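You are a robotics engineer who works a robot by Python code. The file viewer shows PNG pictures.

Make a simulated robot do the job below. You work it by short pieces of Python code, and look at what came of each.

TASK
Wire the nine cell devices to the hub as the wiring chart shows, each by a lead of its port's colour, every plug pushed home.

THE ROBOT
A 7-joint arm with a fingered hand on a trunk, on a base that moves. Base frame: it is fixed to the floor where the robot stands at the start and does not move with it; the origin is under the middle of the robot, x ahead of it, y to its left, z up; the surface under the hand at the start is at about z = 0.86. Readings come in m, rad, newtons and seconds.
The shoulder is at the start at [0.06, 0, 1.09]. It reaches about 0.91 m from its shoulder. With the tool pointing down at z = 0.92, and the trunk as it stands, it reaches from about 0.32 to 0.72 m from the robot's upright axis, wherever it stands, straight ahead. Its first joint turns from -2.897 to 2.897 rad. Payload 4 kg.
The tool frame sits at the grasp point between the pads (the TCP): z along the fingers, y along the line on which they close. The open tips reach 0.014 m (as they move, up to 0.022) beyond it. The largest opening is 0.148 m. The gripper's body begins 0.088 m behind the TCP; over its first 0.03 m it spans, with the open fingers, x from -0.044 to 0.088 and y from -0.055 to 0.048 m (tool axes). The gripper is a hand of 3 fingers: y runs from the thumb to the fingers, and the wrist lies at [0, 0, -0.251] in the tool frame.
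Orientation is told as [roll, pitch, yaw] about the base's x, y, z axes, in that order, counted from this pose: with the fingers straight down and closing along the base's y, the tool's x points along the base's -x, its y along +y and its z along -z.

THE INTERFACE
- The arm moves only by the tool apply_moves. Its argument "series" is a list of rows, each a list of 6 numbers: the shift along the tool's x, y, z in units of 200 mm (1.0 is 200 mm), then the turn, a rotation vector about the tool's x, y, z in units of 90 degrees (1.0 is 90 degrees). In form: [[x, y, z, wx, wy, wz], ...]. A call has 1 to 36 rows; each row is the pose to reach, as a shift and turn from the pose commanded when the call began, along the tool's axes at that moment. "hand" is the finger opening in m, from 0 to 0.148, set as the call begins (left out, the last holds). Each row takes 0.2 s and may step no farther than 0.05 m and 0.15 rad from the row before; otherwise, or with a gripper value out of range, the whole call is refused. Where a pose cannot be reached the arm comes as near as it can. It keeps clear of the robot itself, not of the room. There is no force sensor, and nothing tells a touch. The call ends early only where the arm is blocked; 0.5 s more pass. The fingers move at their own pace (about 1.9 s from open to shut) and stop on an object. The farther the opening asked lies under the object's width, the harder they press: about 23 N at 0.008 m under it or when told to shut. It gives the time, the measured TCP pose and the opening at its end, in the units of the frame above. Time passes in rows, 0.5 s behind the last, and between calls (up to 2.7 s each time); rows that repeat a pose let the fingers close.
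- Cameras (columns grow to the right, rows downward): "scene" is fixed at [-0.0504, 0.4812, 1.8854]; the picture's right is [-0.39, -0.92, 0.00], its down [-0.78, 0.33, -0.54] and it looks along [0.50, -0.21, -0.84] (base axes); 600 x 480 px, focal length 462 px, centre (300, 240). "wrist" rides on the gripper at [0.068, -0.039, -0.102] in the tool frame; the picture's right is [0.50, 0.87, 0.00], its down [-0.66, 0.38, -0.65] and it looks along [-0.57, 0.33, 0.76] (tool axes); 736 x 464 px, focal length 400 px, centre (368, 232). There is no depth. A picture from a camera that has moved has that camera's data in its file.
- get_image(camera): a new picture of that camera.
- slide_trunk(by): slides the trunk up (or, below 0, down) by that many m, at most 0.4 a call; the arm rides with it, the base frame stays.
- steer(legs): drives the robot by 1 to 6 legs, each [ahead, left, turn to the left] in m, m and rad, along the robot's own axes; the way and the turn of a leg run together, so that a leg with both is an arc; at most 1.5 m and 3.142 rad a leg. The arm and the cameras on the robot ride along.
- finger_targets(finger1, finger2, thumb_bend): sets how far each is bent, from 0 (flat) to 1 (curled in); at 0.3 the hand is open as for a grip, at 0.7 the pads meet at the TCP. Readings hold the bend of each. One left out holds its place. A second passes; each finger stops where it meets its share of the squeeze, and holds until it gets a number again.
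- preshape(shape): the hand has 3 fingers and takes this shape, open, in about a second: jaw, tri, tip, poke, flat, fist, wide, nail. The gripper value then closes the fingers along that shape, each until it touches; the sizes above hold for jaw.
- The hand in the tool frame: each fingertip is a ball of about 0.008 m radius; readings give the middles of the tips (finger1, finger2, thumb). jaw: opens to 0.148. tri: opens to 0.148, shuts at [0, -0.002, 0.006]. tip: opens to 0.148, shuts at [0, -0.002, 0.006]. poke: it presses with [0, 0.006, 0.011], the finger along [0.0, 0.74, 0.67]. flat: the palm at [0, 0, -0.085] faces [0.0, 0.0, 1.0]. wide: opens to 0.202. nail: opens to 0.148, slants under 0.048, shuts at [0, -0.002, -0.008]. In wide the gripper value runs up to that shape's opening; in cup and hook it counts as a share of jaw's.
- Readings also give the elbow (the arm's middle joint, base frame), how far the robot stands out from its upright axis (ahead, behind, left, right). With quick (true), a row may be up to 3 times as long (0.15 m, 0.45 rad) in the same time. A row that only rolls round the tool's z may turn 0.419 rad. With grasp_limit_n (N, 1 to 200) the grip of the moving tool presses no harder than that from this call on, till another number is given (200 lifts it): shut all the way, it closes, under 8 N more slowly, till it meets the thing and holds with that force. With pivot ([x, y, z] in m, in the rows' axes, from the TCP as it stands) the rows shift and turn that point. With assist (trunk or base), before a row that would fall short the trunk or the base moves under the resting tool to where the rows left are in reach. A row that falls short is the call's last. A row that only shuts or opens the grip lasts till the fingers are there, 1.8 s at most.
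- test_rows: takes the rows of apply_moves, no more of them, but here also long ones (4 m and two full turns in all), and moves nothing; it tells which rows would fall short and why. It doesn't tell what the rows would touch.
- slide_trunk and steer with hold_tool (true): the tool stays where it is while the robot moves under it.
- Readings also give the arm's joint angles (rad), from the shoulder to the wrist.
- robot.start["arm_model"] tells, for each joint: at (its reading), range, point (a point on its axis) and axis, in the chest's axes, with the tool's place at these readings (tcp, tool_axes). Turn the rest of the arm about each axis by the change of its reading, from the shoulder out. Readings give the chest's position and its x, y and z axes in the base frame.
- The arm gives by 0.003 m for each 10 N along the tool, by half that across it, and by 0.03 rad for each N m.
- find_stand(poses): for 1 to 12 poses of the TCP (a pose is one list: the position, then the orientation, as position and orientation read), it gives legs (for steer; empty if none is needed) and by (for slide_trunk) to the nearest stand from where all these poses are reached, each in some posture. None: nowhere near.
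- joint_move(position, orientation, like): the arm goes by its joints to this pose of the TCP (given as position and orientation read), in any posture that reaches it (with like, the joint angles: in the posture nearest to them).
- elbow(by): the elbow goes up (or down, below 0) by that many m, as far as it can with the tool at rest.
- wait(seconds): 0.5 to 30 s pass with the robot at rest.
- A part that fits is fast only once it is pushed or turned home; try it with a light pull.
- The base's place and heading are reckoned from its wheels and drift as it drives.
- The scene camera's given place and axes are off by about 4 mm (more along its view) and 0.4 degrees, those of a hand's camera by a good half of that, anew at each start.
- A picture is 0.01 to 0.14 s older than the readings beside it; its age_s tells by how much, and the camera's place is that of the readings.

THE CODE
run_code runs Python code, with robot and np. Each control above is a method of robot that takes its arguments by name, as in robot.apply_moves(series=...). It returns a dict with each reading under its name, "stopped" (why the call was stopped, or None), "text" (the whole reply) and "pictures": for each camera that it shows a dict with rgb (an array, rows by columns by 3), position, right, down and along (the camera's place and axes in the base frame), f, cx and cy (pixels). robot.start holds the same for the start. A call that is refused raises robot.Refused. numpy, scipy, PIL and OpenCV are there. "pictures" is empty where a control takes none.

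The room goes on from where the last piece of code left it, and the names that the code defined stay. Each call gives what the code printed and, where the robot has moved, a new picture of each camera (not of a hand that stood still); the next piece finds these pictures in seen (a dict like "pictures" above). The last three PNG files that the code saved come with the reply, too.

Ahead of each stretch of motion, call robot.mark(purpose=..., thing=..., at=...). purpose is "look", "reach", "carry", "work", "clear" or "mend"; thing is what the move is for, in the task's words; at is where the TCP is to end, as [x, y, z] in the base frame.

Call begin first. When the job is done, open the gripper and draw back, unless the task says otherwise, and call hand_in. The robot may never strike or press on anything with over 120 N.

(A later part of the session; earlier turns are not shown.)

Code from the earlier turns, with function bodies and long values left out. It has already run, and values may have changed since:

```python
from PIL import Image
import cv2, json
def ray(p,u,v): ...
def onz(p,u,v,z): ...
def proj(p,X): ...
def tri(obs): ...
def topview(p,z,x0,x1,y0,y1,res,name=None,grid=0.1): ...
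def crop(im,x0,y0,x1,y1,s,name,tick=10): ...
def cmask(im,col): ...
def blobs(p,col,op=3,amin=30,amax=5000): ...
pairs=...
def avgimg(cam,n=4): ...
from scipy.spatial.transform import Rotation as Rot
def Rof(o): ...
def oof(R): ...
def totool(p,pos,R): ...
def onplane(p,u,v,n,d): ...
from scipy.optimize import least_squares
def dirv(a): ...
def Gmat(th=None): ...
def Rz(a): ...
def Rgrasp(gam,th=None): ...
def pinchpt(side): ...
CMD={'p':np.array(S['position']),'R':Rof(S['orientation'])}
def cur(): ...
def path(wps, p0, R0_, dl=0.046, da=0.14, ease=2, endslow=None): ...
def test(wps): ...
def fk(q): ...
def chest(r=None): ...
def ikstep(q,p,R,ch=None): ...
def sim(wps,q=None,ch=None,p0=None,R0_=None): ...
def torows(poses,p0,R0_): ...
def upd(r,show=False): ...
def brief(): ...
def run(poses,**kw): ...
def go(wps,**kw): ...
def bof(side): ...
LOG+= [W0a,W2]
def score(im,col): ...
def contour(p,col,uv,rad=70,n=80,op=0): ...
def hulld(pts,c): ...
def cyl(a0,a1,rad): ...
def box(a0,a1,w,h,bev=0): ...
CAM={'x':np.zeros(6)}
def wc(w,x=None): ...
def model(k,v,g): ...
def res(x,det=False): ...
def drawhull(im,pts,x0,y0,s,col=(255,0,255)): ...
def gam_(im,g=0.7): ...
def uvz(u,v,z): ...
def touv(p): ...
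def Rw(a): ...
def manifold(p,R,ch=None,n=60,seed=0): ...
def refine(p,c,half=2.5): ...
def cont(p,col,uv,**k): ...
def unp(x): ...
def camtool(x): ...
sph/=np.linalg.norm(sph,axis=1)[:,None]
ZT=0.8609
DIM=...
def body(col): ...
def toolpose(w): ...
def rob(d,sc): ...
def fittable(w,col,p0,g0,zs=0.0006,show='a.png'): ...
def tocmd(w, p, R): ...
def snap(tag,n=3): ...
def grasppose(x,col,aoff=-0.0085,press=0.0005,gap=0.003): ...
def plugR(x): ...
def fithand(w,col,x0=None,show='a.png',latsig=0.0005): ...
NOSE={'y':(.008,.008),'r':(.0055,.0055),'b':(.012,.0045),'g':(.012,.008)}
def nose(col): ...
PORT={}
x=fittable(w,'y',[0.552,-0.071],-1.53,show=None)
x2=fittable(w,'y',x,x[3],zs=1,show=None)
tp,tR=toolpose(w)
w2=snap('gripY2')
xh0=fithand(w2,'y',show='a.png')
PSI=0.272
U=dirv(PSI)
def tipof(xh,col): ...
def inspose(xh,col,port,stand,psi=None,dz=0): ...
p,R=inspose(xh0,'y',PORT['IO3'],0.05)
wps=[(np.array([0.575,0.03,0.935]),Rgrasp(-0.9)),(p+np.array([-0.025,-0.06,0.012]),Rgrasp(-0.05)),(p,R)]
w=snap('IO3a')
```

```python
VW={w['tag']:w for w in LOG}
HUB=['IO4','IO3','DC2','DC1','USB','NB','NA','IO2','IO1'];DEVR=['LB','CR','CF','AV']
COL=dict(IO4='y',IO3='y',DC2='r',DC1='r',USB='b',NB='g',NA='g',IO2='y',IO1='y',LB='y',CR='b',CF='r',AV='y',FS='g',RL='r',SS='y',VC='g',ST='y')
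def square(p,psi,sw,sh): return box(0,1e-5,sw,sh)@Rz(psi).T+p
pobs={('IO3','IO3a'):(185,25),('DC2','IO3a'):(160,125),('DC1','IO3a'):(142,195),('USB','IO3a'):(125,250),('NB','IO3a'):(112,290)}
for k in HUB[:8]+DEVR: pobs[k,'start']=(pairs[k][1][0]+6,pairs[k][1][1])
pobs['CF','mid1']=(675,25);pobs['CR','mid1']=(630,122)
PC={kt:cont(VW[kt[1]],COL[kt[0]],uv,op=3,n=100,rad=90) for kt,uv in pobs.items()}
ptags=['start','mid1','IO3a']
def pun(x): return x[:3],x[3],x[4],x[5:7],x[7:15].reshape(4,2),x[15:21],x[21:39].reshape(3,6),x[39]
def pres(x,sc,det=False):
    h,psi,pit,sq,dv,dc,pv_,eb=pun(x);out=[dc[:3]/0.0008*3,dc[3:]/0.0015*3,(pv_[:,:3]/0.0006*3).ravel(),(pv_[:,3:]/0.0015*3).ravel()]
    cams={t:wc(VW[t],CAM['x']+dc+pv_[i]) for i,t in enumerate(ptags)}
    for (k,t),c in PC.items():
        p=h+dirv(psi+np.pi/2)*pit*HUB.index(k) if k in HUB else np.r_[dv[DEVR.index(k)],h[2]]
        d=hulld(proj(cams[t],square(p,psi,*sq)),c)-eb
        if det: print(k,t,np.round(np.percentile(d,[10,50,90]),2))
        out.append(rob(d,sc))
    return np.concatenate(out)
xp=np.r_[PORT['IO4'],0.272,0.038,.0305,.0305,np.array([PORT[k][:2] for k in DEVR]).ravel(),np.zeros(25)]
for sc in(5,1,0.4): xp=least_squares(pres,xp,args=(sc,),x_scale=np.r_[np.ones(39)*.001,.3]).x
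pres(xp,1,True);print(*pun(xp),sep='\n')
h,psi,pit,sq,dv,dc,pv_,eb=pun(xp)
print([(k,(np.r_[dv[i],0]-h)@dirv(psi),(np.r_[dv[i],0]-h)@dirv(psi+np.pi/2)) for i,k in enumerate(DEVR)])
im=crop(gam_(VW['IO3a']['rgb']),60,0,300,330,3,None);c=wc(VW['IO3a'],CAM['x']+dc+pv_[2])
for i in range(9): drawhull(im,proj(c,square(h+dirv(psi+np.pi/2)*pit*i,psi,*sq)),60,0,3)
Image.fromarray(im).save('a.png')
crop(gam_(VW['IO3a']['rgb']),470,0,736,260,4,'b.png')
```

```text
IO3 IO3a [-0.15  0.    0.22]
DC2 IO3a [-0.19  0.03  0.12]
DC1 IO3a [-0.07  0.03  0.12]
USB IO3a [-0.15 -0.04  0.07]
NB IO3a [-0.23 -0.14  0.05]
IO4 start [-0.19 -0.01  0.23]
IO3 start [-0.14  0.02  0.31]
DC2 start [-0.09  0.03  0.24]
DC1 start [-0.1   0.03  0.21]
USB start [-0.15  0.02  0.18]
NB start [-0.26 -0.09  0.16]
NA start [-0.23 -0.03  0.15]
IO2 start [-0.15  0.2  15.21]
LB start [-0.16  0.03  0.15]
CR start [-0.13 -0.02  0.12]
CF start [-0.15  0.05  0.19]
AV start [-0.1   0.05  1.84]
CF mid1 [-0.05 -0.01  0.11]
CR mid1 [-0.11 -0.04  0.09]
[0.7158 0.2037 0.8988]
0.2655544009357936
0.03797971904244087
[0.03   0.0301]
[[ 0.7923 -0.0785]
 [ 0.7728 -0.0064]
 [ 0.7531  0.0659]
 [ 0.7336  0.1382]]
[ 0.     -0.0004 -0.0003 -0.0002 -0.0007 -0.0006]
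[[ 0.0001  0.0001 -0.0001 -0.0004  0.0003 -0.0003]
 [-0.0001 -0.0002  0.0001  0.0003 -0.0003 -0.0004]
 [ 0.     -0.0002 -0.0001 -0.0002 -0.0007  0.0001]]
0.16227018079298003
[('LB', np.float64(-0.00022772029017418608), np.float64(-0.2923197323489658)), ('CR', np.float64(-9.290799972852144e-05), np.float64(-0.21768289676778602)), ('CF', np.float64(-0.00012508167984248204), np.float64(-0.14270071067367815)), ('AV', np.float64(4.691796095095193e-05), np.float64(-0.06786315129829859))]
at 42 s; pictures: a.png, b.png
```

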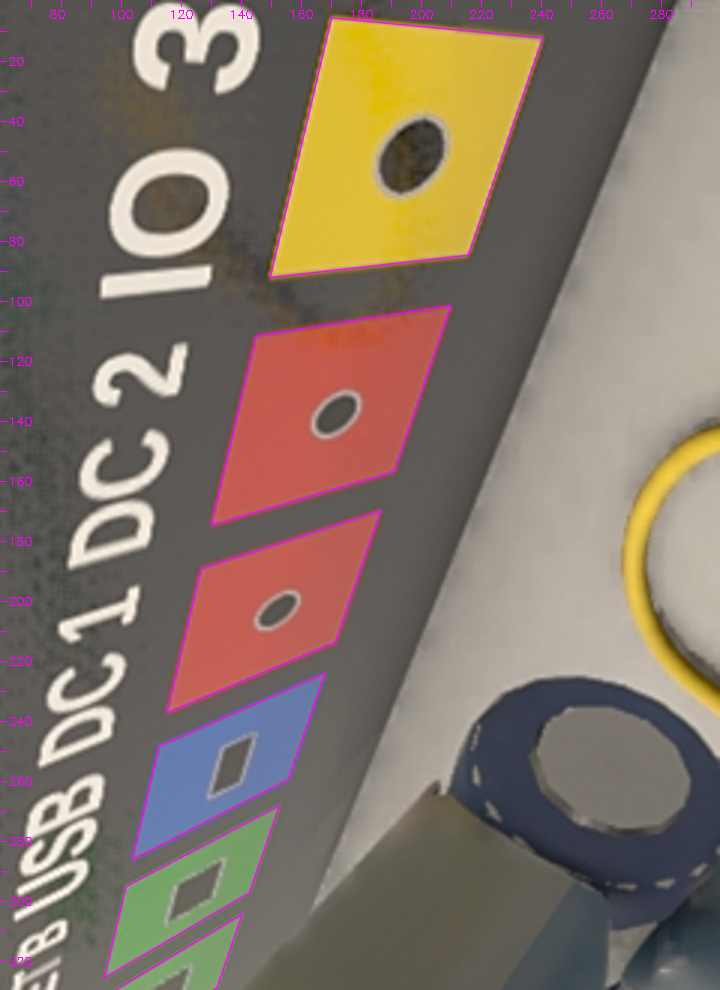

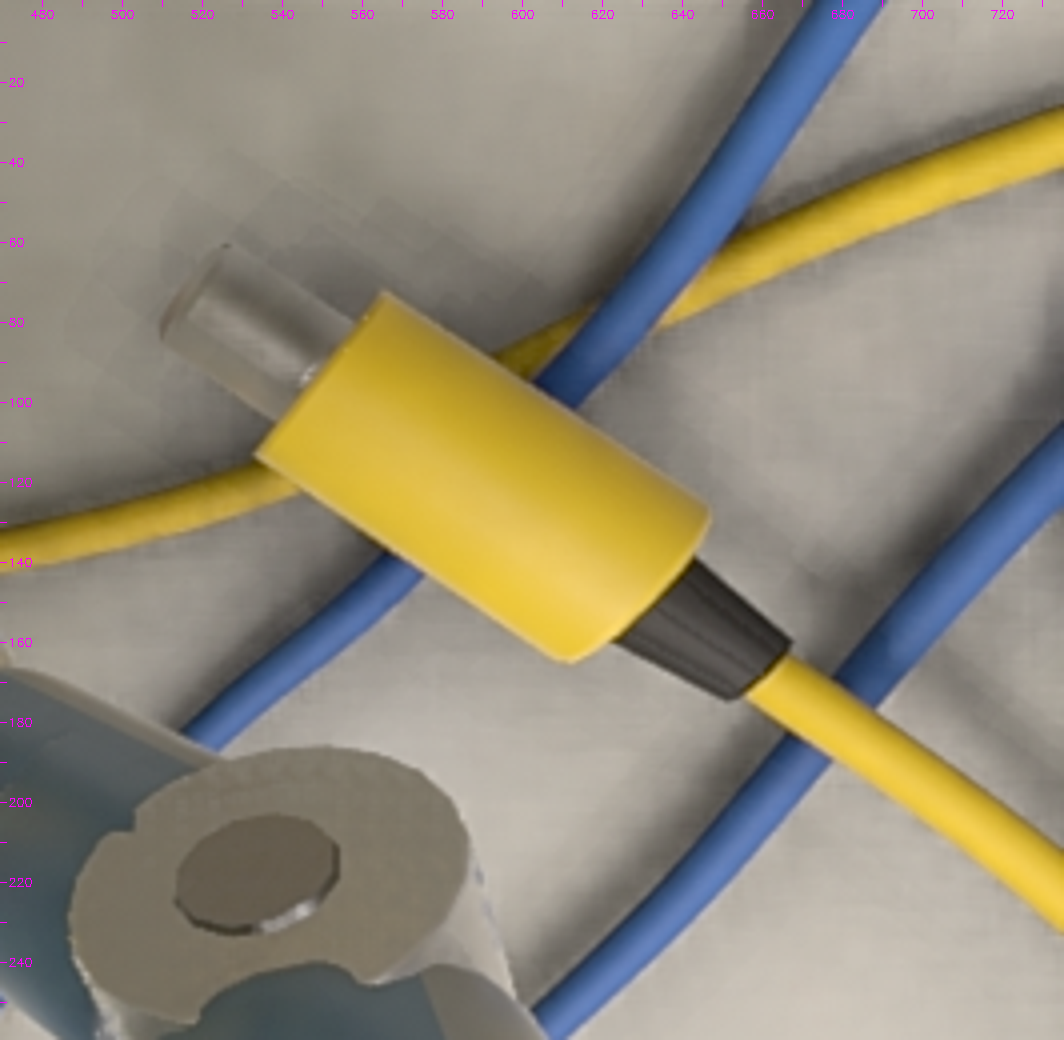

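```python
CAM['x']=CAM['x']+dc;PSI=float(psi);U=dirv(PSI);V=dirv(PSI+np.pi/2);H0=h.copy()
OFF={k:0.038*i for i,k in enumerate(HUB)};OFF.update(AV=-.068,CF=-.143,CR=-.218,LB=-.293,FS=.372,RL=.447,SS=.522,VC=.597,ST=.672)
PORT={k:H0+V*o for k,o in OFF.items()};EB=0.16
def fitfree(w,col,x0,show='a.png',zs=None,op=None,ps=0.3):
    c=wc(w);m=body(col);x=np.r_[x0[:4],0,0] if len(x0)<6 else np.array(x0,float)
    RR=lambda x:Rot.from_euler('ZYX',[x[3],-x[4],x[5]]).as_matrix()
    ct=cont(w,col,proj(c,x[:3]+0.004*dirv(x[3])),op=op or (11 if np.linalg.norm(x[:3]-c['position'])<0.2 else 7),n=160,rad=100)
    z0_=ZT+DIM[col]['H']/2
    for sc in(8,2,0.5):
        f=lambda x:np.r_[rob(hulld(proj(c,m@RR(x).T+x[:3]),ct),sc),(x[2]-z0_)/(zs or 0.02)*3,x[4]/ps*3,x[5]/(0.01 if col in 'yr' else ps)*3]
        x=least_squares(f,x,x_scale=[.001]*3+[.05]*3).x
    d=hulld(proj(c,m@RR(x).T+x[:3]),ct)
    print('plug',col,x[:3],'above rest mm %.1f'%((x[2]-z0_)*1e3),'yaw %.3f'%x[3],'pitch,roll deg',np.degrees(x[4:]).round(1),'inl',np.mean(abs(d)<1).round(2))
    if show:
        u,v=proj(c,x[:3]).astype(int);x0,y0=int(np.clip(u-110,0,516)),int(np.clip(v-80,0,304))
        im=crop(gam_(w['rgb']),x0,y0,x0+220,y0+160,4,None);drawhull(im,proj(c,m@RR(x).T+x[:3]),x0,y0,4);drawhull(im,proj(c,nose(col)@RR(x).T+x[:3]),x0,y0,4,(0,255,255));Image.fromarray(im).save(show)
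    return x
w=VW['IO3a'];c=wc(w);a=onz(c,590,119,0.871);b_=onz(c,525,78,0.871);g0=np.arctan2(*(b_-a)[1::-1])
x=fitfree(w,'y',np.r_[a,g0])
im=topview(c,0.864,x[0]-0.06,x[0]+0.06,x[1]-0.06,x[1]+0.06,0.00015,None,0.02)
def tvp(p,x1,y1,res): return (int((y1-p[1])/res),int((x1-p[0])/res))
for s_ in(-1,1): cv2.circle(im,tvp(x[:3]-0.0085*dirv(x[3])+s_*0.018*dirv(x[3]+np.pi/2),x[0]+.06,x[1]+.06,0.00015),53,(255,0,255),1)
Image.fromarray(im).save('b.png')
for t in('atY2','atY2b','atY2c'): fitfree(VW[t],'y',[.552,-.071,.868,-1.53],show=None)
```

```text
plug y [0.6105 0.1569 0.8748] above rest mm 7.1 yaw 0.341 pitch,roll deg [-1.2  0. ] inl 0.61
plug y [ 0.5514 -0.071   0.8685] above rest mm 0.8 yaw -1.527 pitch,roll deg [0.3 0. ] inl 1.0
plug y [ 0.5515 -0.0701  0.8681] above rest mm 0.4 yaw -1.529 pitch,roll deg [0.4 0. ] inl 0.99
plug y [ 0.5512 -0.073   0.8673] above rest mm -0.4 yaw -1.531 pitch,roll deg [-0.6  0. ] inl 1.0
at 42 s; pictures: a.png, b.png
```

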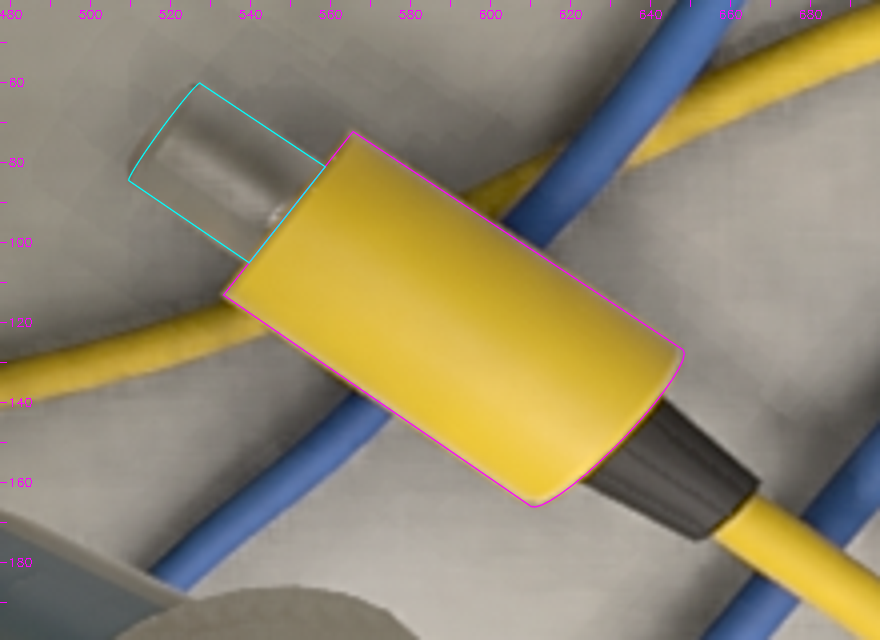

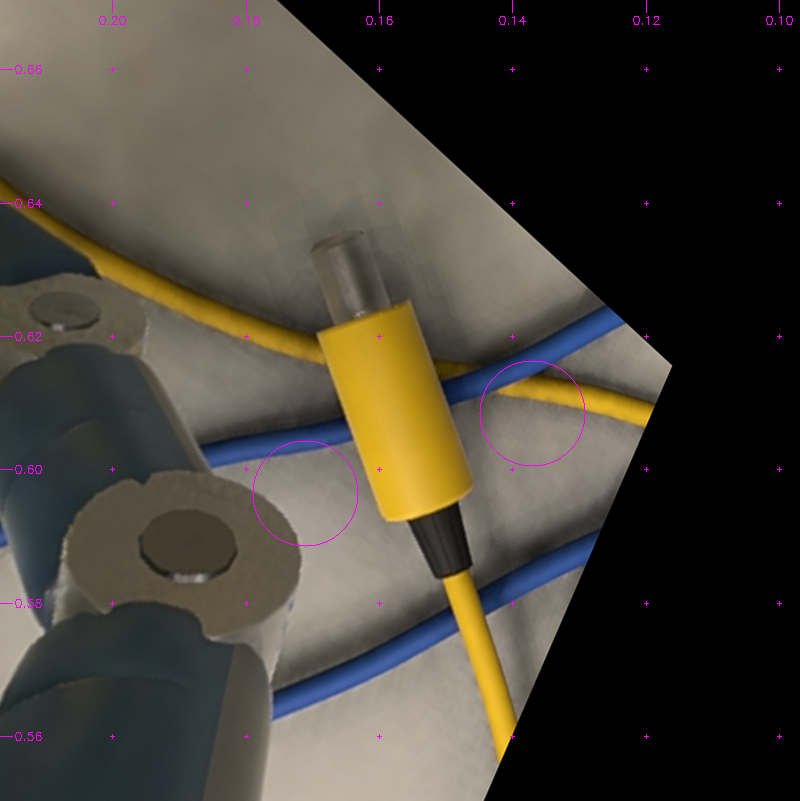

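```python
def RRx(x): return Rot.from_euler('ZYX',[x[3],-x[4],x[5]]).as_matrix()
def sides(col): W=DIM[col]['W']/2+0.008;return W+0.003,W-0.001   # open, pinched
def grasp6(x,col,aoff=-0.008,hover=0.0003,below=0.0005,usepitch=True):
    so,sp=sides(col);Rp=RRx(x) if usepitch else Rz(x[3]);R=Rp@Gmat().T
    p=x[:3]+aoff*Rp[:,0]-below*Rp[:,2]-R@pinchpt(sp)
    low=min((p+R@(pinchpt(so)+[s*so,0,0]))[2] for s in(-1,1))
    p[2]+=max(0,ZT+0.0084+hover-low)
    return p,R
def prepose(p,R,gam): return p-0.026*dirv(gam)+[0,0,0.028],R
robot.mark(purpose='mend',thing='dropped yellow lead plug',at=[float(a) for a in x[:3]])
upd(robot.finger_targets(finger1=0.632,finger2=0.632))
p,R=grasp6(x,'y',usepitch=False)
go([prepose(p,R,x[3])],dl=0.03)
w=snap('preY2g');x=fitfree(w,'y',x)
```

```text
t 44.7 p [0.5827 0.1472 0.912 ] err mm [0.6 0.4 0.6] rot [ 0.003  0.004 -0.002] q [ 0.32  0.62  0.71  1.99 -1.26  0.33 -2.13] chest [-0.0013, 0.0003, 1.0894] bend [0.63, 0.63, 1.0] tips [[0.0182, 0.0107, 0.0063], [-0.0174, 0.0098, 0.0053], [0.0001, 0.0278, -0.0387]]
plug y [0.6093 0.1559 0.8781] above rest mm 10.4 yaw 0.244 pitch,roll deg [10.7  0. ] inl 0.71
at 45 s; pictures: scene, wrist, a.png
```

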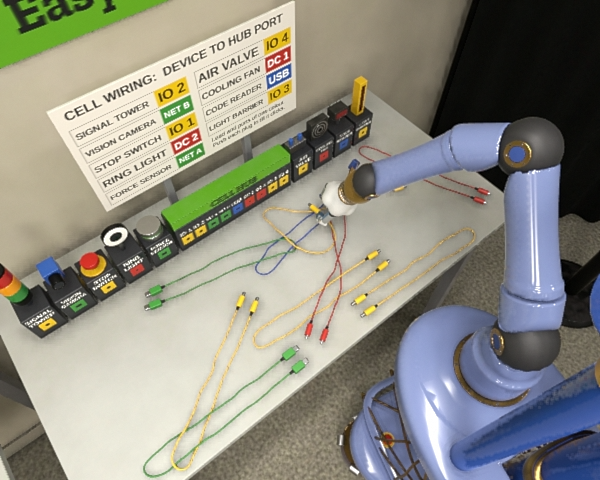

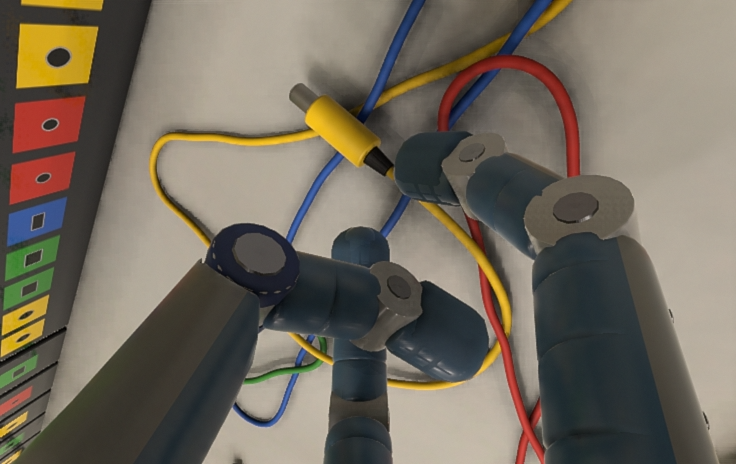

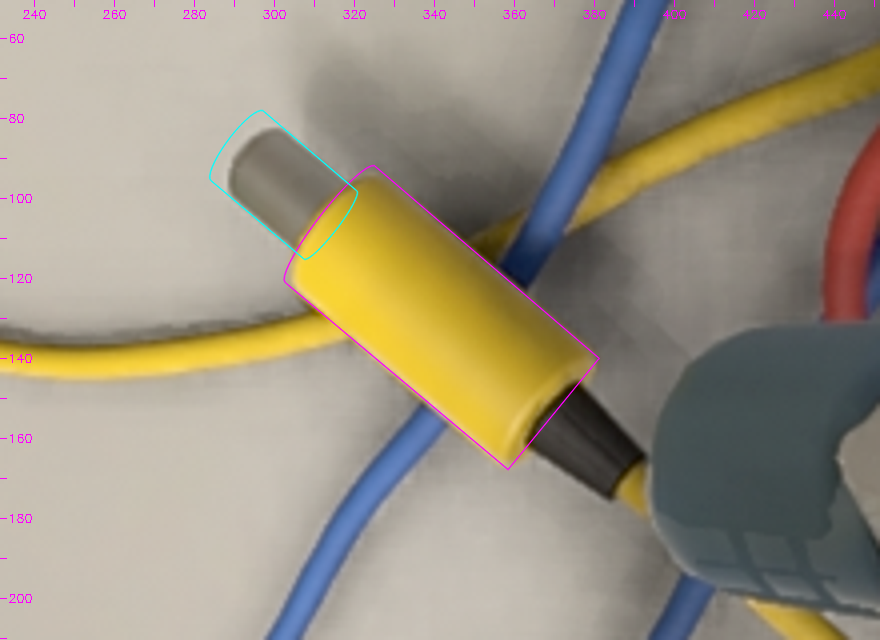

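```python
def cont2(w,col,uv,op):
    c=cont(w,col,uv,op=op,n=200,rad=100)
    if c is None: return np.zeros((0,2))
    # drop points next to the black boot or under finger 1's tip
    im=w['rgb'].astype(np.float32).max(2);mn=cv2.erode(im,np.ones((7,7)))
    ii=np.clip(c.astype(int),0,[735,463]);k=mn[ii[:,1],ii[:,0]]>0.33*np.median(cv2.dilate(im,np.ones((7,7)))[ii[:,1],ii[:,0]])
    t=np.array(w['r']['fingertips'][0]);pts=np.r_[t+0.0095*sph[:300],t+[0.008,0.005,-0.010]+0.0105*sph[:300]]
    k&=hulld(proj(camtool(CAM['x']),pts),c)>1.5
    return c[k]
def msfit(f,x0,xs,starts):
    best=None
    for dx in starts:
        for scs in((5,1.5,0.5),(1.5,0.5)):
            x=x0+dx
            for sc in scs: s_=least_squares(f,x,args=(sc,),x_scale=xs,max_nfev=25);x=s_.x
            if best is None or s_.cost<best.cost: best=s_
    return best.x
def fitfree(ws,col,x0,show='a.png',zs=0.02,op=None,ps=0.3):
    if isinstance(ws,dict): ws=[ws]
    cs=[wc(w) for w in ws];m=body(col);x=np.r_[x0[:4],0,0] if len(x0)<6 else np.array(x0,float)
    cts=[cont2(w,col,proj(c,x[:3]+0.004*dirv(x[3])),op or int(np.clip(0.0058*400/np.linalg.norm(x[:3]-c['position']),5,19))//2*2+1) for w,c in zip(ws,cs)]
    z0_=ZT+DIM[col]['H']/2
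    f=lambda x,sc:np.r_[np.concatenate([rob(hulld(proj(c,m@RRx(x).T+x[:3]),ct),sc) for c,ct in zip(cs,cts)]),(x[2]-z0_)/zs*3,x[4]/ps*3,x[5]/(0.01 if col in 'yr' else ps)*3]
    sh=np.zeros(6);cc=cts[-1].mean(0);sh[:3]=onz(cs[-1],cc[0],cc[1],x[2])-x[:3]
    x=msfit(f,x,[.001]*3+[.05]*3,[np.zeros(6),sh])
    inl=[round(float(np.mean(abs(hulld(proj(c,m@RRx(x).T+x[:3]),ct))<0.8)),2) for c,ct in zip(cs,cts)]
    print('plug',col,x[:3],'above rest mm %.1f'%((x[2]-z0_)*1e3),'yaw %.3f'%x[3],'pitch,roll deg',np.degrees(x[4:]).round(1),'inl',inl)
    if show:
        c=cs[-1];u,v=proj(c,x[:3]).astype(int);x0,y0=int(np.clip(u-110,0,516)),int(np.clip(v-80,0,304))
        im=crop(gam_(ws[-1]['rgb']),x0,y0,x0+220,y0+160,4,None);drawhull(im,proj(c,m@RRx(x).T+x[:3]),x0,y0,4);drawhull(im,proj(c,nose(col)@RRx(x).T+x[:3]),x0,y0,4,(0,255,255))
        for q in cts[-1]: cv2.circle(im,(int((q[0]-x0)*4),int((q[1]-y0)*4)),1,(255,255,255),-1)
        Image.fromarray(im).save(show)
    return x
x0=np.array([0.6105,0.1569,0.8748,0.341,0,0])
fitfree(VW['IO3a'],'y',x0,show='b.png');fitfree(w,'y',x0,show=None);x=fitfree([VW['IO3a'],w],'y',x0)
for t in('atY2','atY2b','atY2c'): fitfree(VW[t],'y',[.552,-.071,.868,-1.53],show=None)
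```

```text
plug y [0.6103 0.157  0.8735] above rest mm 5.8 yaw 0.345 pitch,roll deg [-0.7  0. ] inl [0.88]
plug y [0.61   0.1589 0.8733] above rest mm 5.6 yaw 0.349 pitch,roll deg [-1.5 -0. ] inl [0.87]
plug y [0.6096 0.1565 0.8765] above rest mm 8.8 yaw 0.327 pitch,roll deg [ 9.4 -0. ] inl [0.75, 0.44]
plug y [ 0.5515 -0.071   0.8684] above rest mm 0.7 yaw -1.497 pitch,roll deg [-2.7  0. ] inl [1.0]
plug y [ 0.5516 -0.0701  0.868 ] above rest mm 0.3 yaw -1.500 pitch,roll deg [-2.7  0. ] inl [1.0]
plug y [ 0.5515 -0.0731  0.8668] above rest mm -0.9 yaw -1.505 pitch,roll deg [-3.7  0. ] inl [1.0]
at 45 s; pictures: b.png, a.png
```

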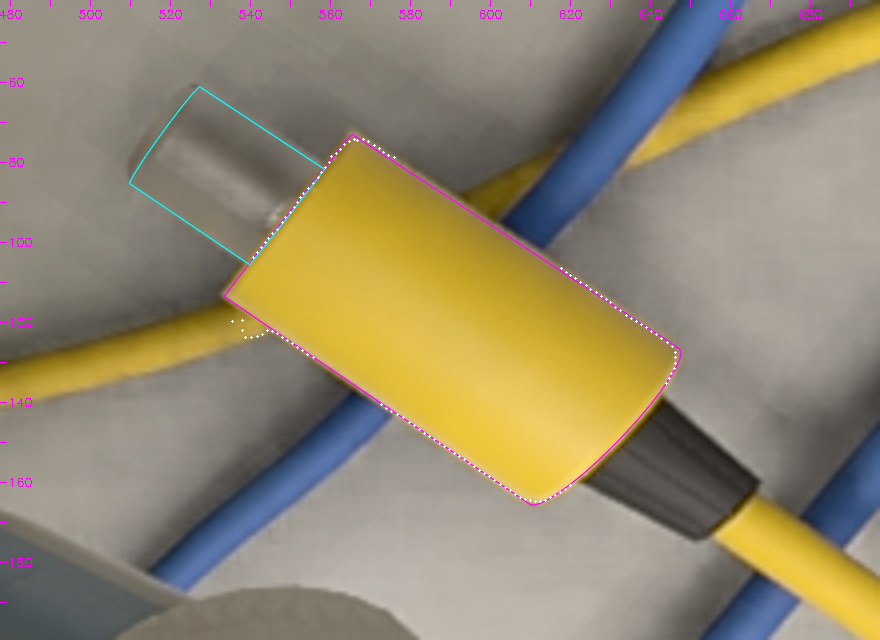

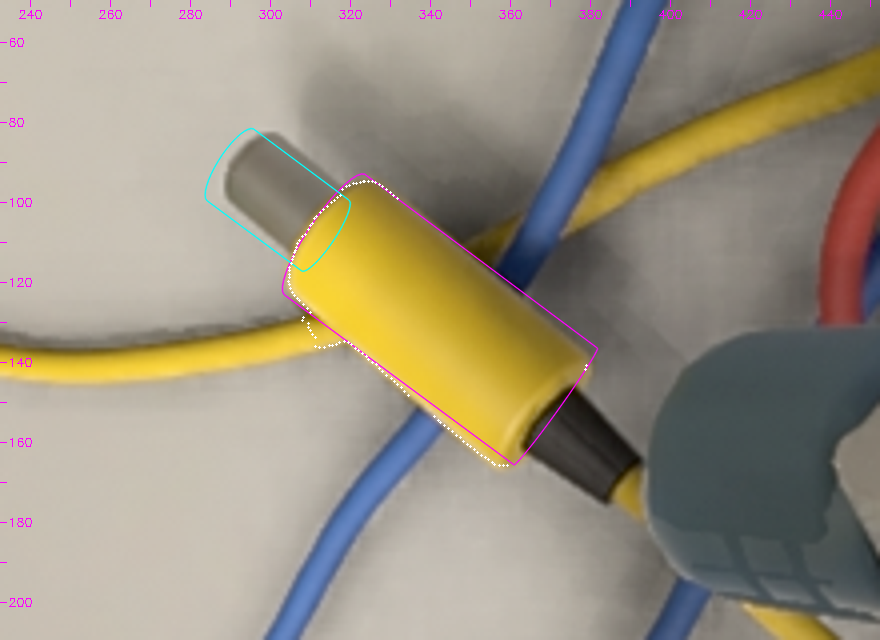

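```python
def hullpts(P,step=2.0):
    h=P[cv2.convexHull(P.astype(np.float32),returnPoints=False)[:,0]];h2=np.r_[h,h[:1]]
    L=np.linalg.norm(np.diff(h2,axis=0),axis=1);C=np.r_[0,np.cumsum(L)];s=np.arange(0.5,C[-1],step)
    i=np.clip(np.searchsorted(C,s)-1,0,len(L)-1);t=(h2[i+1]-h2[i])/(L[i,None]+1e-9);q=h2[i]+t*(s-C[i])[:,None];n=np.stack([t[:,1],-t[:,0]],1)
    if ((q-h.mean(0))*n).sum()<0:n=-n
    return q,n
def edges(im,q,n,K,col=None,gmin=5):
    s=np.arange(-K-3,K+3.01,0.25);pp=q[:,None,:]+s[None,:,None]*n[:,None,:]-0.5;t=np.stack([-n[:,1],n[:,0]],1)[:,None,:]
    pr=sum(cv2.remap(im,(pp+k*t)[...,0].astype(np.float32),(pp+k*t)[...,1].astype(np.float32),cv2.INTER_CUBIC,borderMode=cv2.BORDER_REPLICATE) for k in(-0.8,0,0.8))/3
    g=np.linalg.norm(pr[:,4:]-pr[:,:-4],axis=2);sm=s[2:-2];wgt=np.exp(-sm**2/(2*(K*0.8)**2))*(abs(sm)<=K)
    G=g*wgt
    if col:
        sc=score(pr,col);ins=np.roll(sc,8,1)[:,2:-2]>0;out=np.roll(sc,-9,1)[:,2:-2]<0.04;G=G*(ins&out)
    j=G.argmax(1);ok=(G.max(1)>gmin)&(abs(sm[j])<K-0.2)&(q[:,0]>4)&(q[:,1]>4)&(q[:,0]<732)&(q[:,1]<460)
    win=(abs(sm[None]-sm[j][:,None])<=1.0)*np.maximum(g-0.5*g[np.arange(len(j)),j][:,None],0)
    d=(win*sm).sum(1)/(win.sum(1)+1e-9)
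    return (q+n*d[:,None])[ok]
BOOT=dict(L=.009,r0=.0042,r1=.0027)
def boot(col):
    a=-DIM[col]['L']/2;return np.r_[cyl(a,a,BOOT['r0'])[:36],cyl(a-BOOT['L'],a-BOOT['L'],BOOT['r1'])[:36]]
def nose(col):
    d=DIM[col];a,b=NOSE[col];f=d['L']/2;e=f+d['nl'];bv=0.0008
    return np.r_[cyl(f,e-bv,a/2),cyl(e,e,a/2-bv)[:36]] if col in'yr' else np.r_[box(f,e-bv,a,b),box(e-bv,e,a-2*bv,b-2*bv)]
def occl(w):
    T=np.array(w['r']['fingertips']);t=T[0];ct=camtool(CAM['x'])
    return [proj(ct,np.r_[t+0.0098*sph[:300],t+[0.015,0.009,-0.018]+0.0115*sph[:300]]),np.array([[205,225],[300,220],[420,255],[495,320],[495,390],[270,340],[130,464],[10,464]],float),np.array([[490,175],[630,170],[700,464],[500,464]],float)]
def collect(w,c,col,P,K):
    im=w['rgb'].astype(np.float32);B,N,T=[proj(c,P(m)) for m in(body(col),nose(col),boot(col))];O=occl(w);out=[]
    for k,(M,oth,cl) in enumerate(((B,[T],col),(N,[B],None),(T,[B],None))):
        q,n=hullpts(M);keep=np.ones(len(q),bool)
        for o in oth+O: keep&=hulld(o,q)>2
        out.append(edges(im,q[keep],n[keep],K if k==0 else min(K,3),cl,gmin=6 if k==0 else 4) if keep.any() else np.zeros((0,2)))
    return out
def track(w,c,col,x,pose,prior,xs,Ks=(10,6,3,2,2)):
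    ms=(body(col),nose(col),boot(col))
    for K in Ks:
        E=collect(w,c,col,pose(x),K);wt=(1,0.7,0.5) if K<=3 else (1,0,0)
        f=lambda x:np.concatenate([rob(hulld(proj(c,pose(x)(m)),e),max(0.5,K/4))*k for m,e,k in zip(ms,E,wt) if len(e) and k]+[prior(x)])
        x=least_squares(f,x,x_scale=xs,max_nfev=20).x
    st=[(len(e),round(float(np.mean(abs(hulld(proj(c,pose(x)(m)),e))<0.7)),2)) if len(e) else 0 for m,e in zip(ms,E)]
    return x,E,st
def overlay(w,c,col,P,E,name,extra=[],ctr=None,hw=(110,80),s=4):
    u,v=(proj(c,P(np.zeros((1,3))))[0] if ctr is None else np.array(ctr)).astype(int);x0,y0=int(np.clip(u-hw[0],0,736-2*hw[0])),int(np.clip(v-hw[1],0,464-2*hw[1]))
    im=crop(gam_(w['rgb']),x0,y0,x0+2*hw[0],y0+2*hw[1],s,None)
    for m,cl in((body(col),(255,0,255)),(nose(col),(0,255,255)),(boot(col),(0,255,0))): drawhull(im,proj(c,P(m)),x0,y0,s,cl)
    for e in extra: drawhull(im,e,x0,y0,s,(255,128,0))
    for q in np.concatenate(E): cv2.circle(im,(int((q[0]-x0)*s),int((q[1]-y0)*s)),1,(255,255,255),-1)
    if name: Image.fromarray(im).save(name)
    return im
def fitfree(w,col,x0,show='a.png',zs=0.02,ps=0.3,recenter=True):
    c=wc(w);x=np.r_[x0[:4],0,0] if len(x0)<6 else np.array(x0,float);z0_=ZT+DIM[col]['H']/2
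    if recenter:
        op=int(np.clip(0.0058*400/np.linalg.norm(x[:3]-c['position']),5,19))//2*2+1
        ct=contour(w,col,proj(c,x[:3]+0.004*dirv(x[3])),op=op,n=120,rad=100);cc=ct.mean(0)
        x[:3]=onz(c,cc[0],cc[1],x[2]);m=body(col)
        for sc in(4,1.5):
            y=least_squares(lambda y:rob(hulld(proj(c,m@RRx(np.r_[0,0,0,y[2],x[4:]]).T+[y[0],y[1],x[2]]),ct),sc),x[[0,1,3]],x_scale=[.001,.001,.05]).x;x[[0,1,3]]=y
    pose=lambda x:(lambda m:m@RRx(x).T+x[:3])
    x,E,st=track(w,c,col,x,pose,lambda x:np.r_[(x[2]-z0_)/zs*3,x[4]/ps*3,x[5]/(0.01 if col in 'yr' else ps)*3],[.001]*3+[.05]*3,Ks=(5,3,2,2))
    print('plug',col,x[:3],'above rest mm %.1f'%((x[2]-z0_)*1e3),'yaw %.3f'%x[3],'pitch,roll deg',np.degrees(x[4:]).round(1),st)
    if show: overlay(w,c,col,pose(x),E,show)
    return x
fitfree(VW['IO3a'],'y',x0,show='b.png');x=fitfree(w,'y',x0)
for t in('atY2','atY2b','atY2c'): fitfree(VW[t],'y',[.552,-.071,.868,-1.53],show='c.png')
```

```text
plug y [0.6106 0.1569 0.8752] above rest mm 7.5 yaw 0.340 pitch,roll deg [-1.2  0. ] [(121, 0.94), (45, 0.67), (40, 0.6)]
plug y [0.6088 0.1558 0.878 ] above rest mm 10.3 yaw 0.317 pitch,roll deg [2.2 0. ] [(90, 0.86), (32, 1.0), (18, 1.0)]
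plug y [ 0.551  -0.0707  0.8693] above rest mm 1.6 yaw -1.515 pitch,roll deg [-1.5  0. ] [(94, 1.0), (33, 0.76), (27, 0.89)]
plug y [ 0.551  -0.0699  0.8689] above rest mm 1.2 yaw -1.521 pitch,roll deg [-1.1  0. ] [(92, 1.0), (35, 0.71), (28, 0.86)]
plug y [ 0.5509 -0.0728  0.8678] above rest mm 0.1 yaw -1.522 pitch,roll deg [-2.  0.] [(89, 1.0), (34, 0.82), (33, 0.76)]
at 45 s; pictures: b.png, a.png, c.png
```

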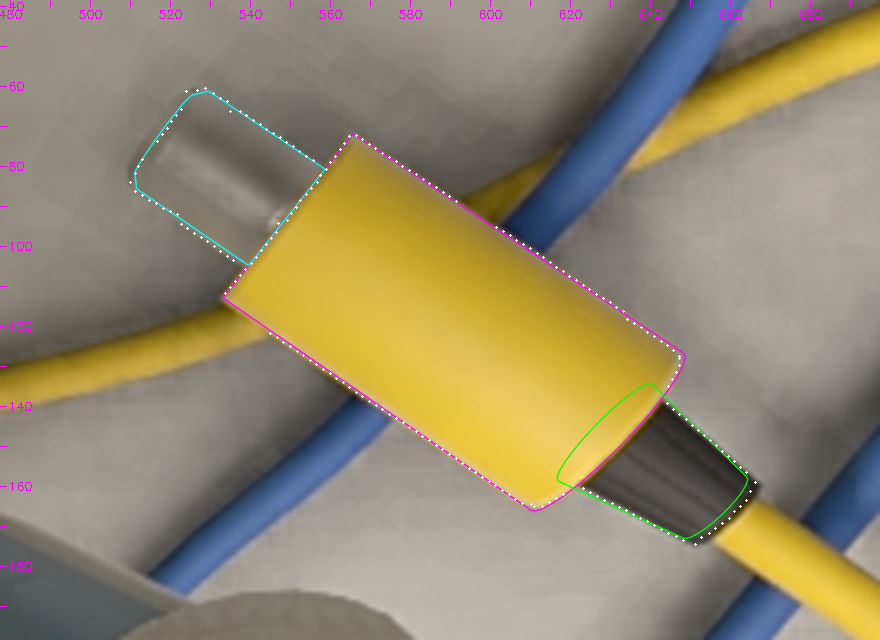

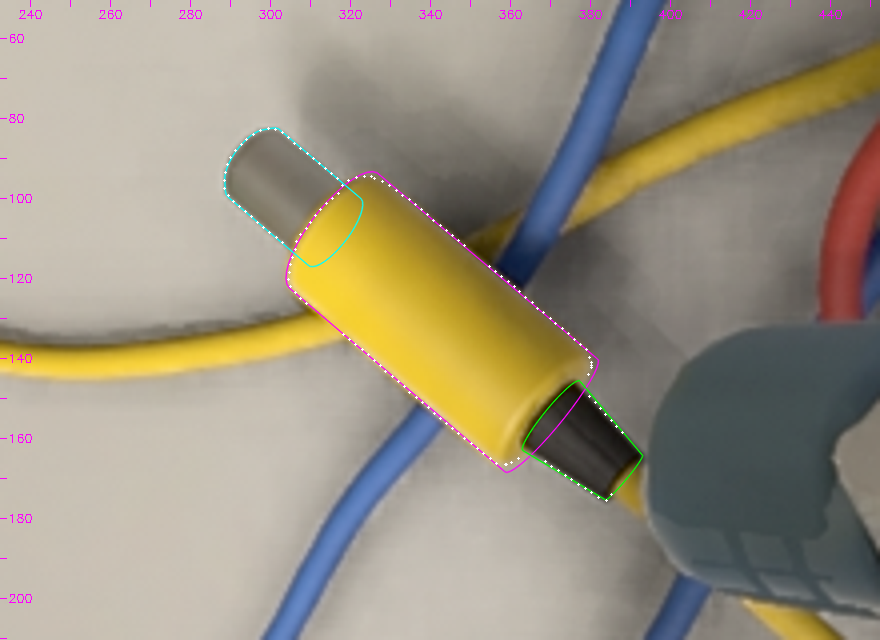

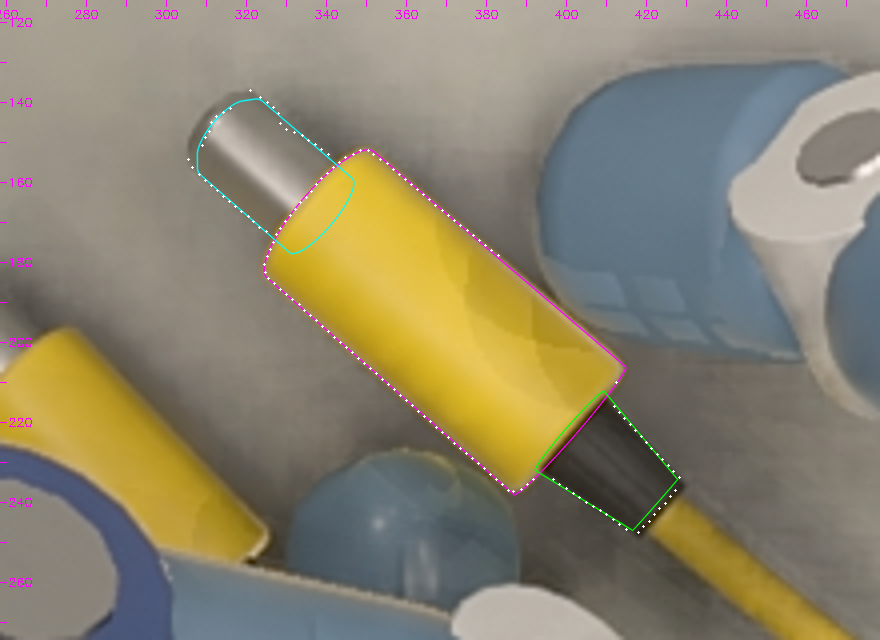

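```python
VW={w['tag']:w for w in LOG}
for k in DIM: DIM[k].update(bv=0.0004 if k in 'yr' else 0.001,nw=NOSE[k][0],nh=NOSE[k][1],bL=.0095,r0=.0042,r1=.0027)
DIM['y']['nl']=.012
def body(col):
    d=DIM[col];h=d['L']/2;bv=d['bv']
    return np.r_[cyl(-h+bv,h-bv,d['W']/2),cyl(-h,h,d['W']/2-bv)] if col in'yr' else box(-h,h,d['W'],d['H'],bv)
def boot(col):
    d=DIM[col];a=-d['L']/2;return np.r_[cyl(a,a,d['r0'])[:36],cyl(a-d['bL'],a-d['bL'],d['r1'])[:36]]
def nose(col):
    d=DIM[col];a,b=d['nw'],d['nh'];f=d['L']/2;e=f+d['nl'];bv=0.0008
    return np.r_[cyl(f,e-bv,a/2),cyl(e,e,a/2-bv)[:36]] if col in'yr' else np.r_[box(f,e-bv,a,b),box(e-bv,e,a-2*bv,b-2*bv)]
def caldims(col,items,names,iters=3):
    xs=[fitfree(w,col,x0,show=None,zs=0.0007,ps=0.01) for w,x0 in items];cs=[wc(w) for w,_ in items]
    for it in range(iters):
        Es=[collect(w,c,col,(lambda m,x=x:m@RRx(x).T+x[:3]),3 if it==0 else 2) for (w,_),c,x in zip(items,cs,xs)]
        d0=np.array([DIM[col][n] for n in names])
        def f(y):
            for n,v in zip(names,y): DIM[col][n]=float(v)
            if col in'yr': DIM[col]['H']=DIM[col]['W']
            ms=(body(col),nose(col),boot(col));out=[(y[:len(names)]-d0)/0.001]
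            for c,E,x in zip(cs,Es,y[len(names):].reshape(-1,4)):
                out+=[rob(hulld(proj(c,m@Rz(x[3]).T+x[:3]),e),0.5) for m,e in zip(ms,E) if len(e)]+[[(x[2]-ZT-DIM[col]['H']/2)/0.0007*3]]
            return np.concatenate(out)
        y=least_squares(f,np.r_[d0,np.array(xs)[:,:4].ravel()],x_scale=np.r_[np.ones(len(names))*.001,np.tile([.001,.001,.001,.05],len(xs))],max_nfev=15).x;f(y)
        xs=[np.r_[x,0,0] for x in y[len(names):].reshape(-1,4)]
    print({k:round(v,5) for k,v in DIM[col].items()},[round((x[2]-ZT-DIM[col]['H']/2)*1e3,1) for x in xs])
y1=[0.5898,-0.0876,.868,-1.648];y2=[.552,-.071,.868,-1.53]
caldims('y',[(VW[t],y2) for t in('atY2','atY2b','atY2c','preY2c')]+[(VW[t],y1) for t in('preY2e','preY2c','mid2')],['L','W','nl','nw','bL','r0','r1','bv'])
fitfree(VW['IO3a'],'y',x0,show='b.png');x=fitfree(w,'y',x0)
for t in('atY2','atY2b','atY2c'): fitfree(VW[t],'y',[.552,-.071,.868,-1.53],show='c.png')
```

```text
plug y [ 0.5517 -0.0712  0.8682] above rest mm 0.5 yaw -1.533 pitch,roll deg [-0.1  0. ] [(92, 0.92), (40, 0.68), (34, 0.65)]
plug y [ 0.5516 -0.0703  0.868 ] above rest mm 0.3 yaw -1.534 pitch,roll deg [-0.1  0. ] [(90, 0.97), (41, 0.68), (26, 0.92)]
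plug y [ 0.5509 -0.073   0.8678] above rest mm 0.1 yaw -1.542 pitch,roll deg [-0.1  0. ] [(87, 0.99), (41, 0.61), (36, 0.75)]
plug y [ 0.5528 -0.0707  0.8681] above rest mm 0.4 yaw -1.536 pitch,roll deg [-0.1  0. ] [(86, 0.95), (33, 0.94), (27, 0.74)]
plug y [ 0.5894 -0.0866  0.8675] above rest mm -0.2 yaw -1.646 pitch,roll deg [-0.1 -0. ] [(77, 1.0), (30, 0.77), (23, 0.74)]
plug y [ 0.5898 -0.0879  0.8683] above rest mm 0.6 yaw -1.648 pitch,roll deg [-0.  0.] [(101, 0.97), (36, 0.56), (30, 0.83)]
plug y [ 0.5899 -0.0872  0.8676] above rest mm -0.1 yaw -1.648 pitch,roll deg [-0. -0.] [(58, 1.0), (19, 0.95), (16, 0.88)]
{'L': 0.0276, 'W': 0.01369, 'H': 0.01369, 'nl': 0.01162, 'bv': 0.00035, 'nw': 0.00819, 'nh': 0.008, 'bL': 0.00986, 'r0': 0.004, 'r1': 0.00283} [np.float64(0.7), np.float64(0.3), np.float64(-0.5), np.float64(0.1), np.float64(-0.4), np.float64(0.1), np.float64(-0.1)]
plug y [0.6104 0.1569 0.8743] above rest mm 6.5 yaw 0.341 pitch,roll deg [-1.2  0. ] [(120, 0.95), (50, 0.88), (43, 1.0)]
plug y [0.6092 0.1567 0.8766] above rest mm 8.9 yaw 0.351 pitch,roll deg [-1.7  0. ] [(89, 0.89), (32, 1.0), (17, 0.94)]
plug y [ 0.5514 -0.0709  0.8687] above rest mm 0.9 yaw -1.531 pitch,roll deg [-0.2  0. ] [(94, 1.0), (40, 0.88), (37, 1.0)]
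plug y [ 0.5515 -0.07    0.8682] above rest mm 0.4 yaw -1.532 pitch,roll deg [-0.1  0. ] [(91, 1.0), (40, 0.93), (37, 1.0)]
plug y [ 0.5513 -0.073   0.8671] above rest mm -0.6 yaw -1.541 pitch,roll deg [-0.3  0. ] [(88, 1.0), (40, 0.93), (37, 1.0)]
at 45 s; pictures: b.png, a.png, c.png
```

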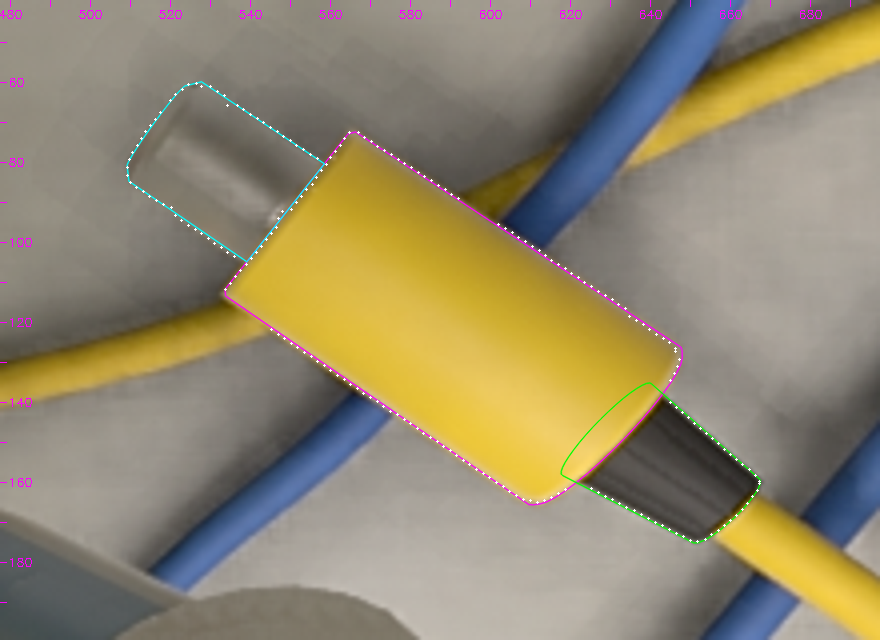

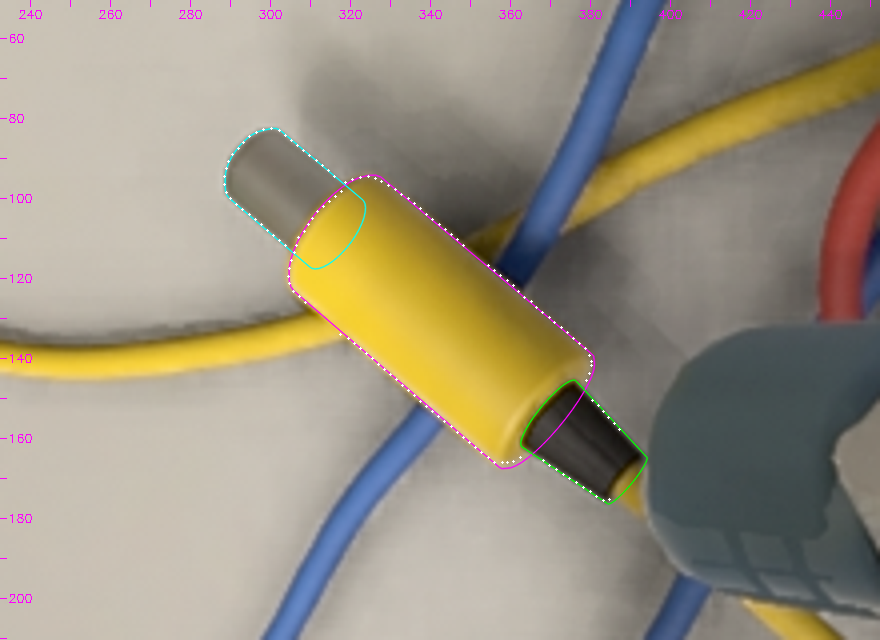

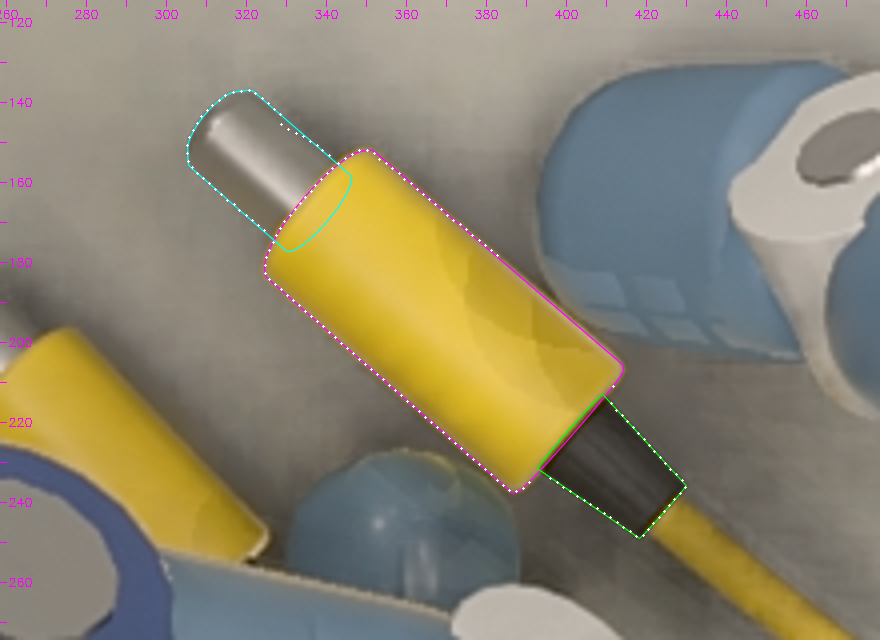

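```python
DIM['y'].update(L=.0278,W=.0138,H=.0138,nl=.0118,nw=.0082,bL=.0099);ZT=0.8603
G=Gmat()
def fithand(w,col,x0=None,show='a.png',latsig=0.0007,Ks=(10,6,3,2,2),extra=[]):
    ct=camtool(CAM['x']);T=np.array(w['r']['fingertips']);mid=(T[0]+T[1])/2
    x=np.r_[mid+0.0085*G[:,0]-0.002*G[:,2],0,0,0] if x0 is None else x0.copy()
    pose=lambda x:(lambda m:m@plugR(x).T+x[:3])
    def prior(x):
        rel=plugR(x).T@(mid-x[:3]);return np.r_[rel[1]/latsig*2,x[3]/0.05*2,x[5]/(0.01 if col in'yr' else 0.06)*2]
    x,E,st=track(w,ct,col,x,pose,prior,[.001]*3+[.05]*3,Ks)
    print('hand: centre(G) mm',(G.T@x[:3]*1e3).round(1),'ypr',np.degrees(x[3:]).round(1),'pinch in plug mm',(plugR(x).T@(mid-x[:3])*1e3).round(1),'half gap %.1f'%((T[0,0]-T[1,0])*500),'tip(G)',(G.T@tipof(x,col)*1e3).round(1),st)
    if show: overlay(w,ct,col,pose(x),E,show,extra,ctr=(345,165),hw=(120,100))
    return x
for q in LOG:
    if q['tag'] in('atY2','atY2b','gripY2','atY2c'): print(q['tag']);xh0=fithand(q,'y',show='a.png',latsig=0.002)
print('lift');xh=fithand(VW['liftY2'],'y',xh0,show='b.png',latsig=0.002)
```

```text
atY2
hand: centre(G) mm [  5.6   0.7 -12.7] ypr [-0.  -0.4  0. ] pinch in plug mm [-11.7  -0.3   2.4] half gap 18.5 tip(G) [ 31.3   0.6 -12.9] [(94, 1.0), (40, 0.88), (37, 1.0)]
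atY2b
hand: centre(G) mm [  5.1   0.1 -12.9] ypr [-0.  -0.4  0. ] pinch in plug mm [-10.7  -0.5   2.5] half gap 17.7 tip(G) [ 30.8   0.  -13.1] [(92, 1.0), (40, 0.93), (37, 1.0)]
gripY2
hand: centre(G) mm [  6.3  -1.  -13.2] ypr [-0.6 -0.5  0. ] pinch in plug mm [-8.2 -0.3  2.3] half gap 13.9 tip(G) [ 32.   -1.3 -13.4] [(83, 1.0), (40, 0.97), (34, 1.0)]
atY2c
hand: centre(G) mm [  2.9   0.4 -12.9] ypr [ 0.  -0.5  0. ] pinch in plug mm [-8.9  0.1  2.7] half gap 18.1 tip(G) [ 28.6   0.4 -13.2] [(89, 1.0), (40, 0.93), (37, 1.0)]
gripY2
hand: centre(G) mm [  5.4  -0.9 -13.3] ypr [-1.  0.  0.] pinch in plug mm [-6.6  0.2  4.6] half gap 11.2 tip(G) [ 31.1  -1.3 -13.3] [(80, 0.88), (40, 0.97), (22, 0.68)]
lift
hand: centre(G) mm [  4.8  -0.3 -13.9] ypr [-0.6  1.2 -0. ] pinch in plug mm [-6.8  0.5  5.3] half gap 11.3 tip(G) [ 30.5  -0.6 -13.3] [(56, 0.86), (41, 0.98), (21, 0.33)]
at 45 s; pictures: a.png, b.png
```

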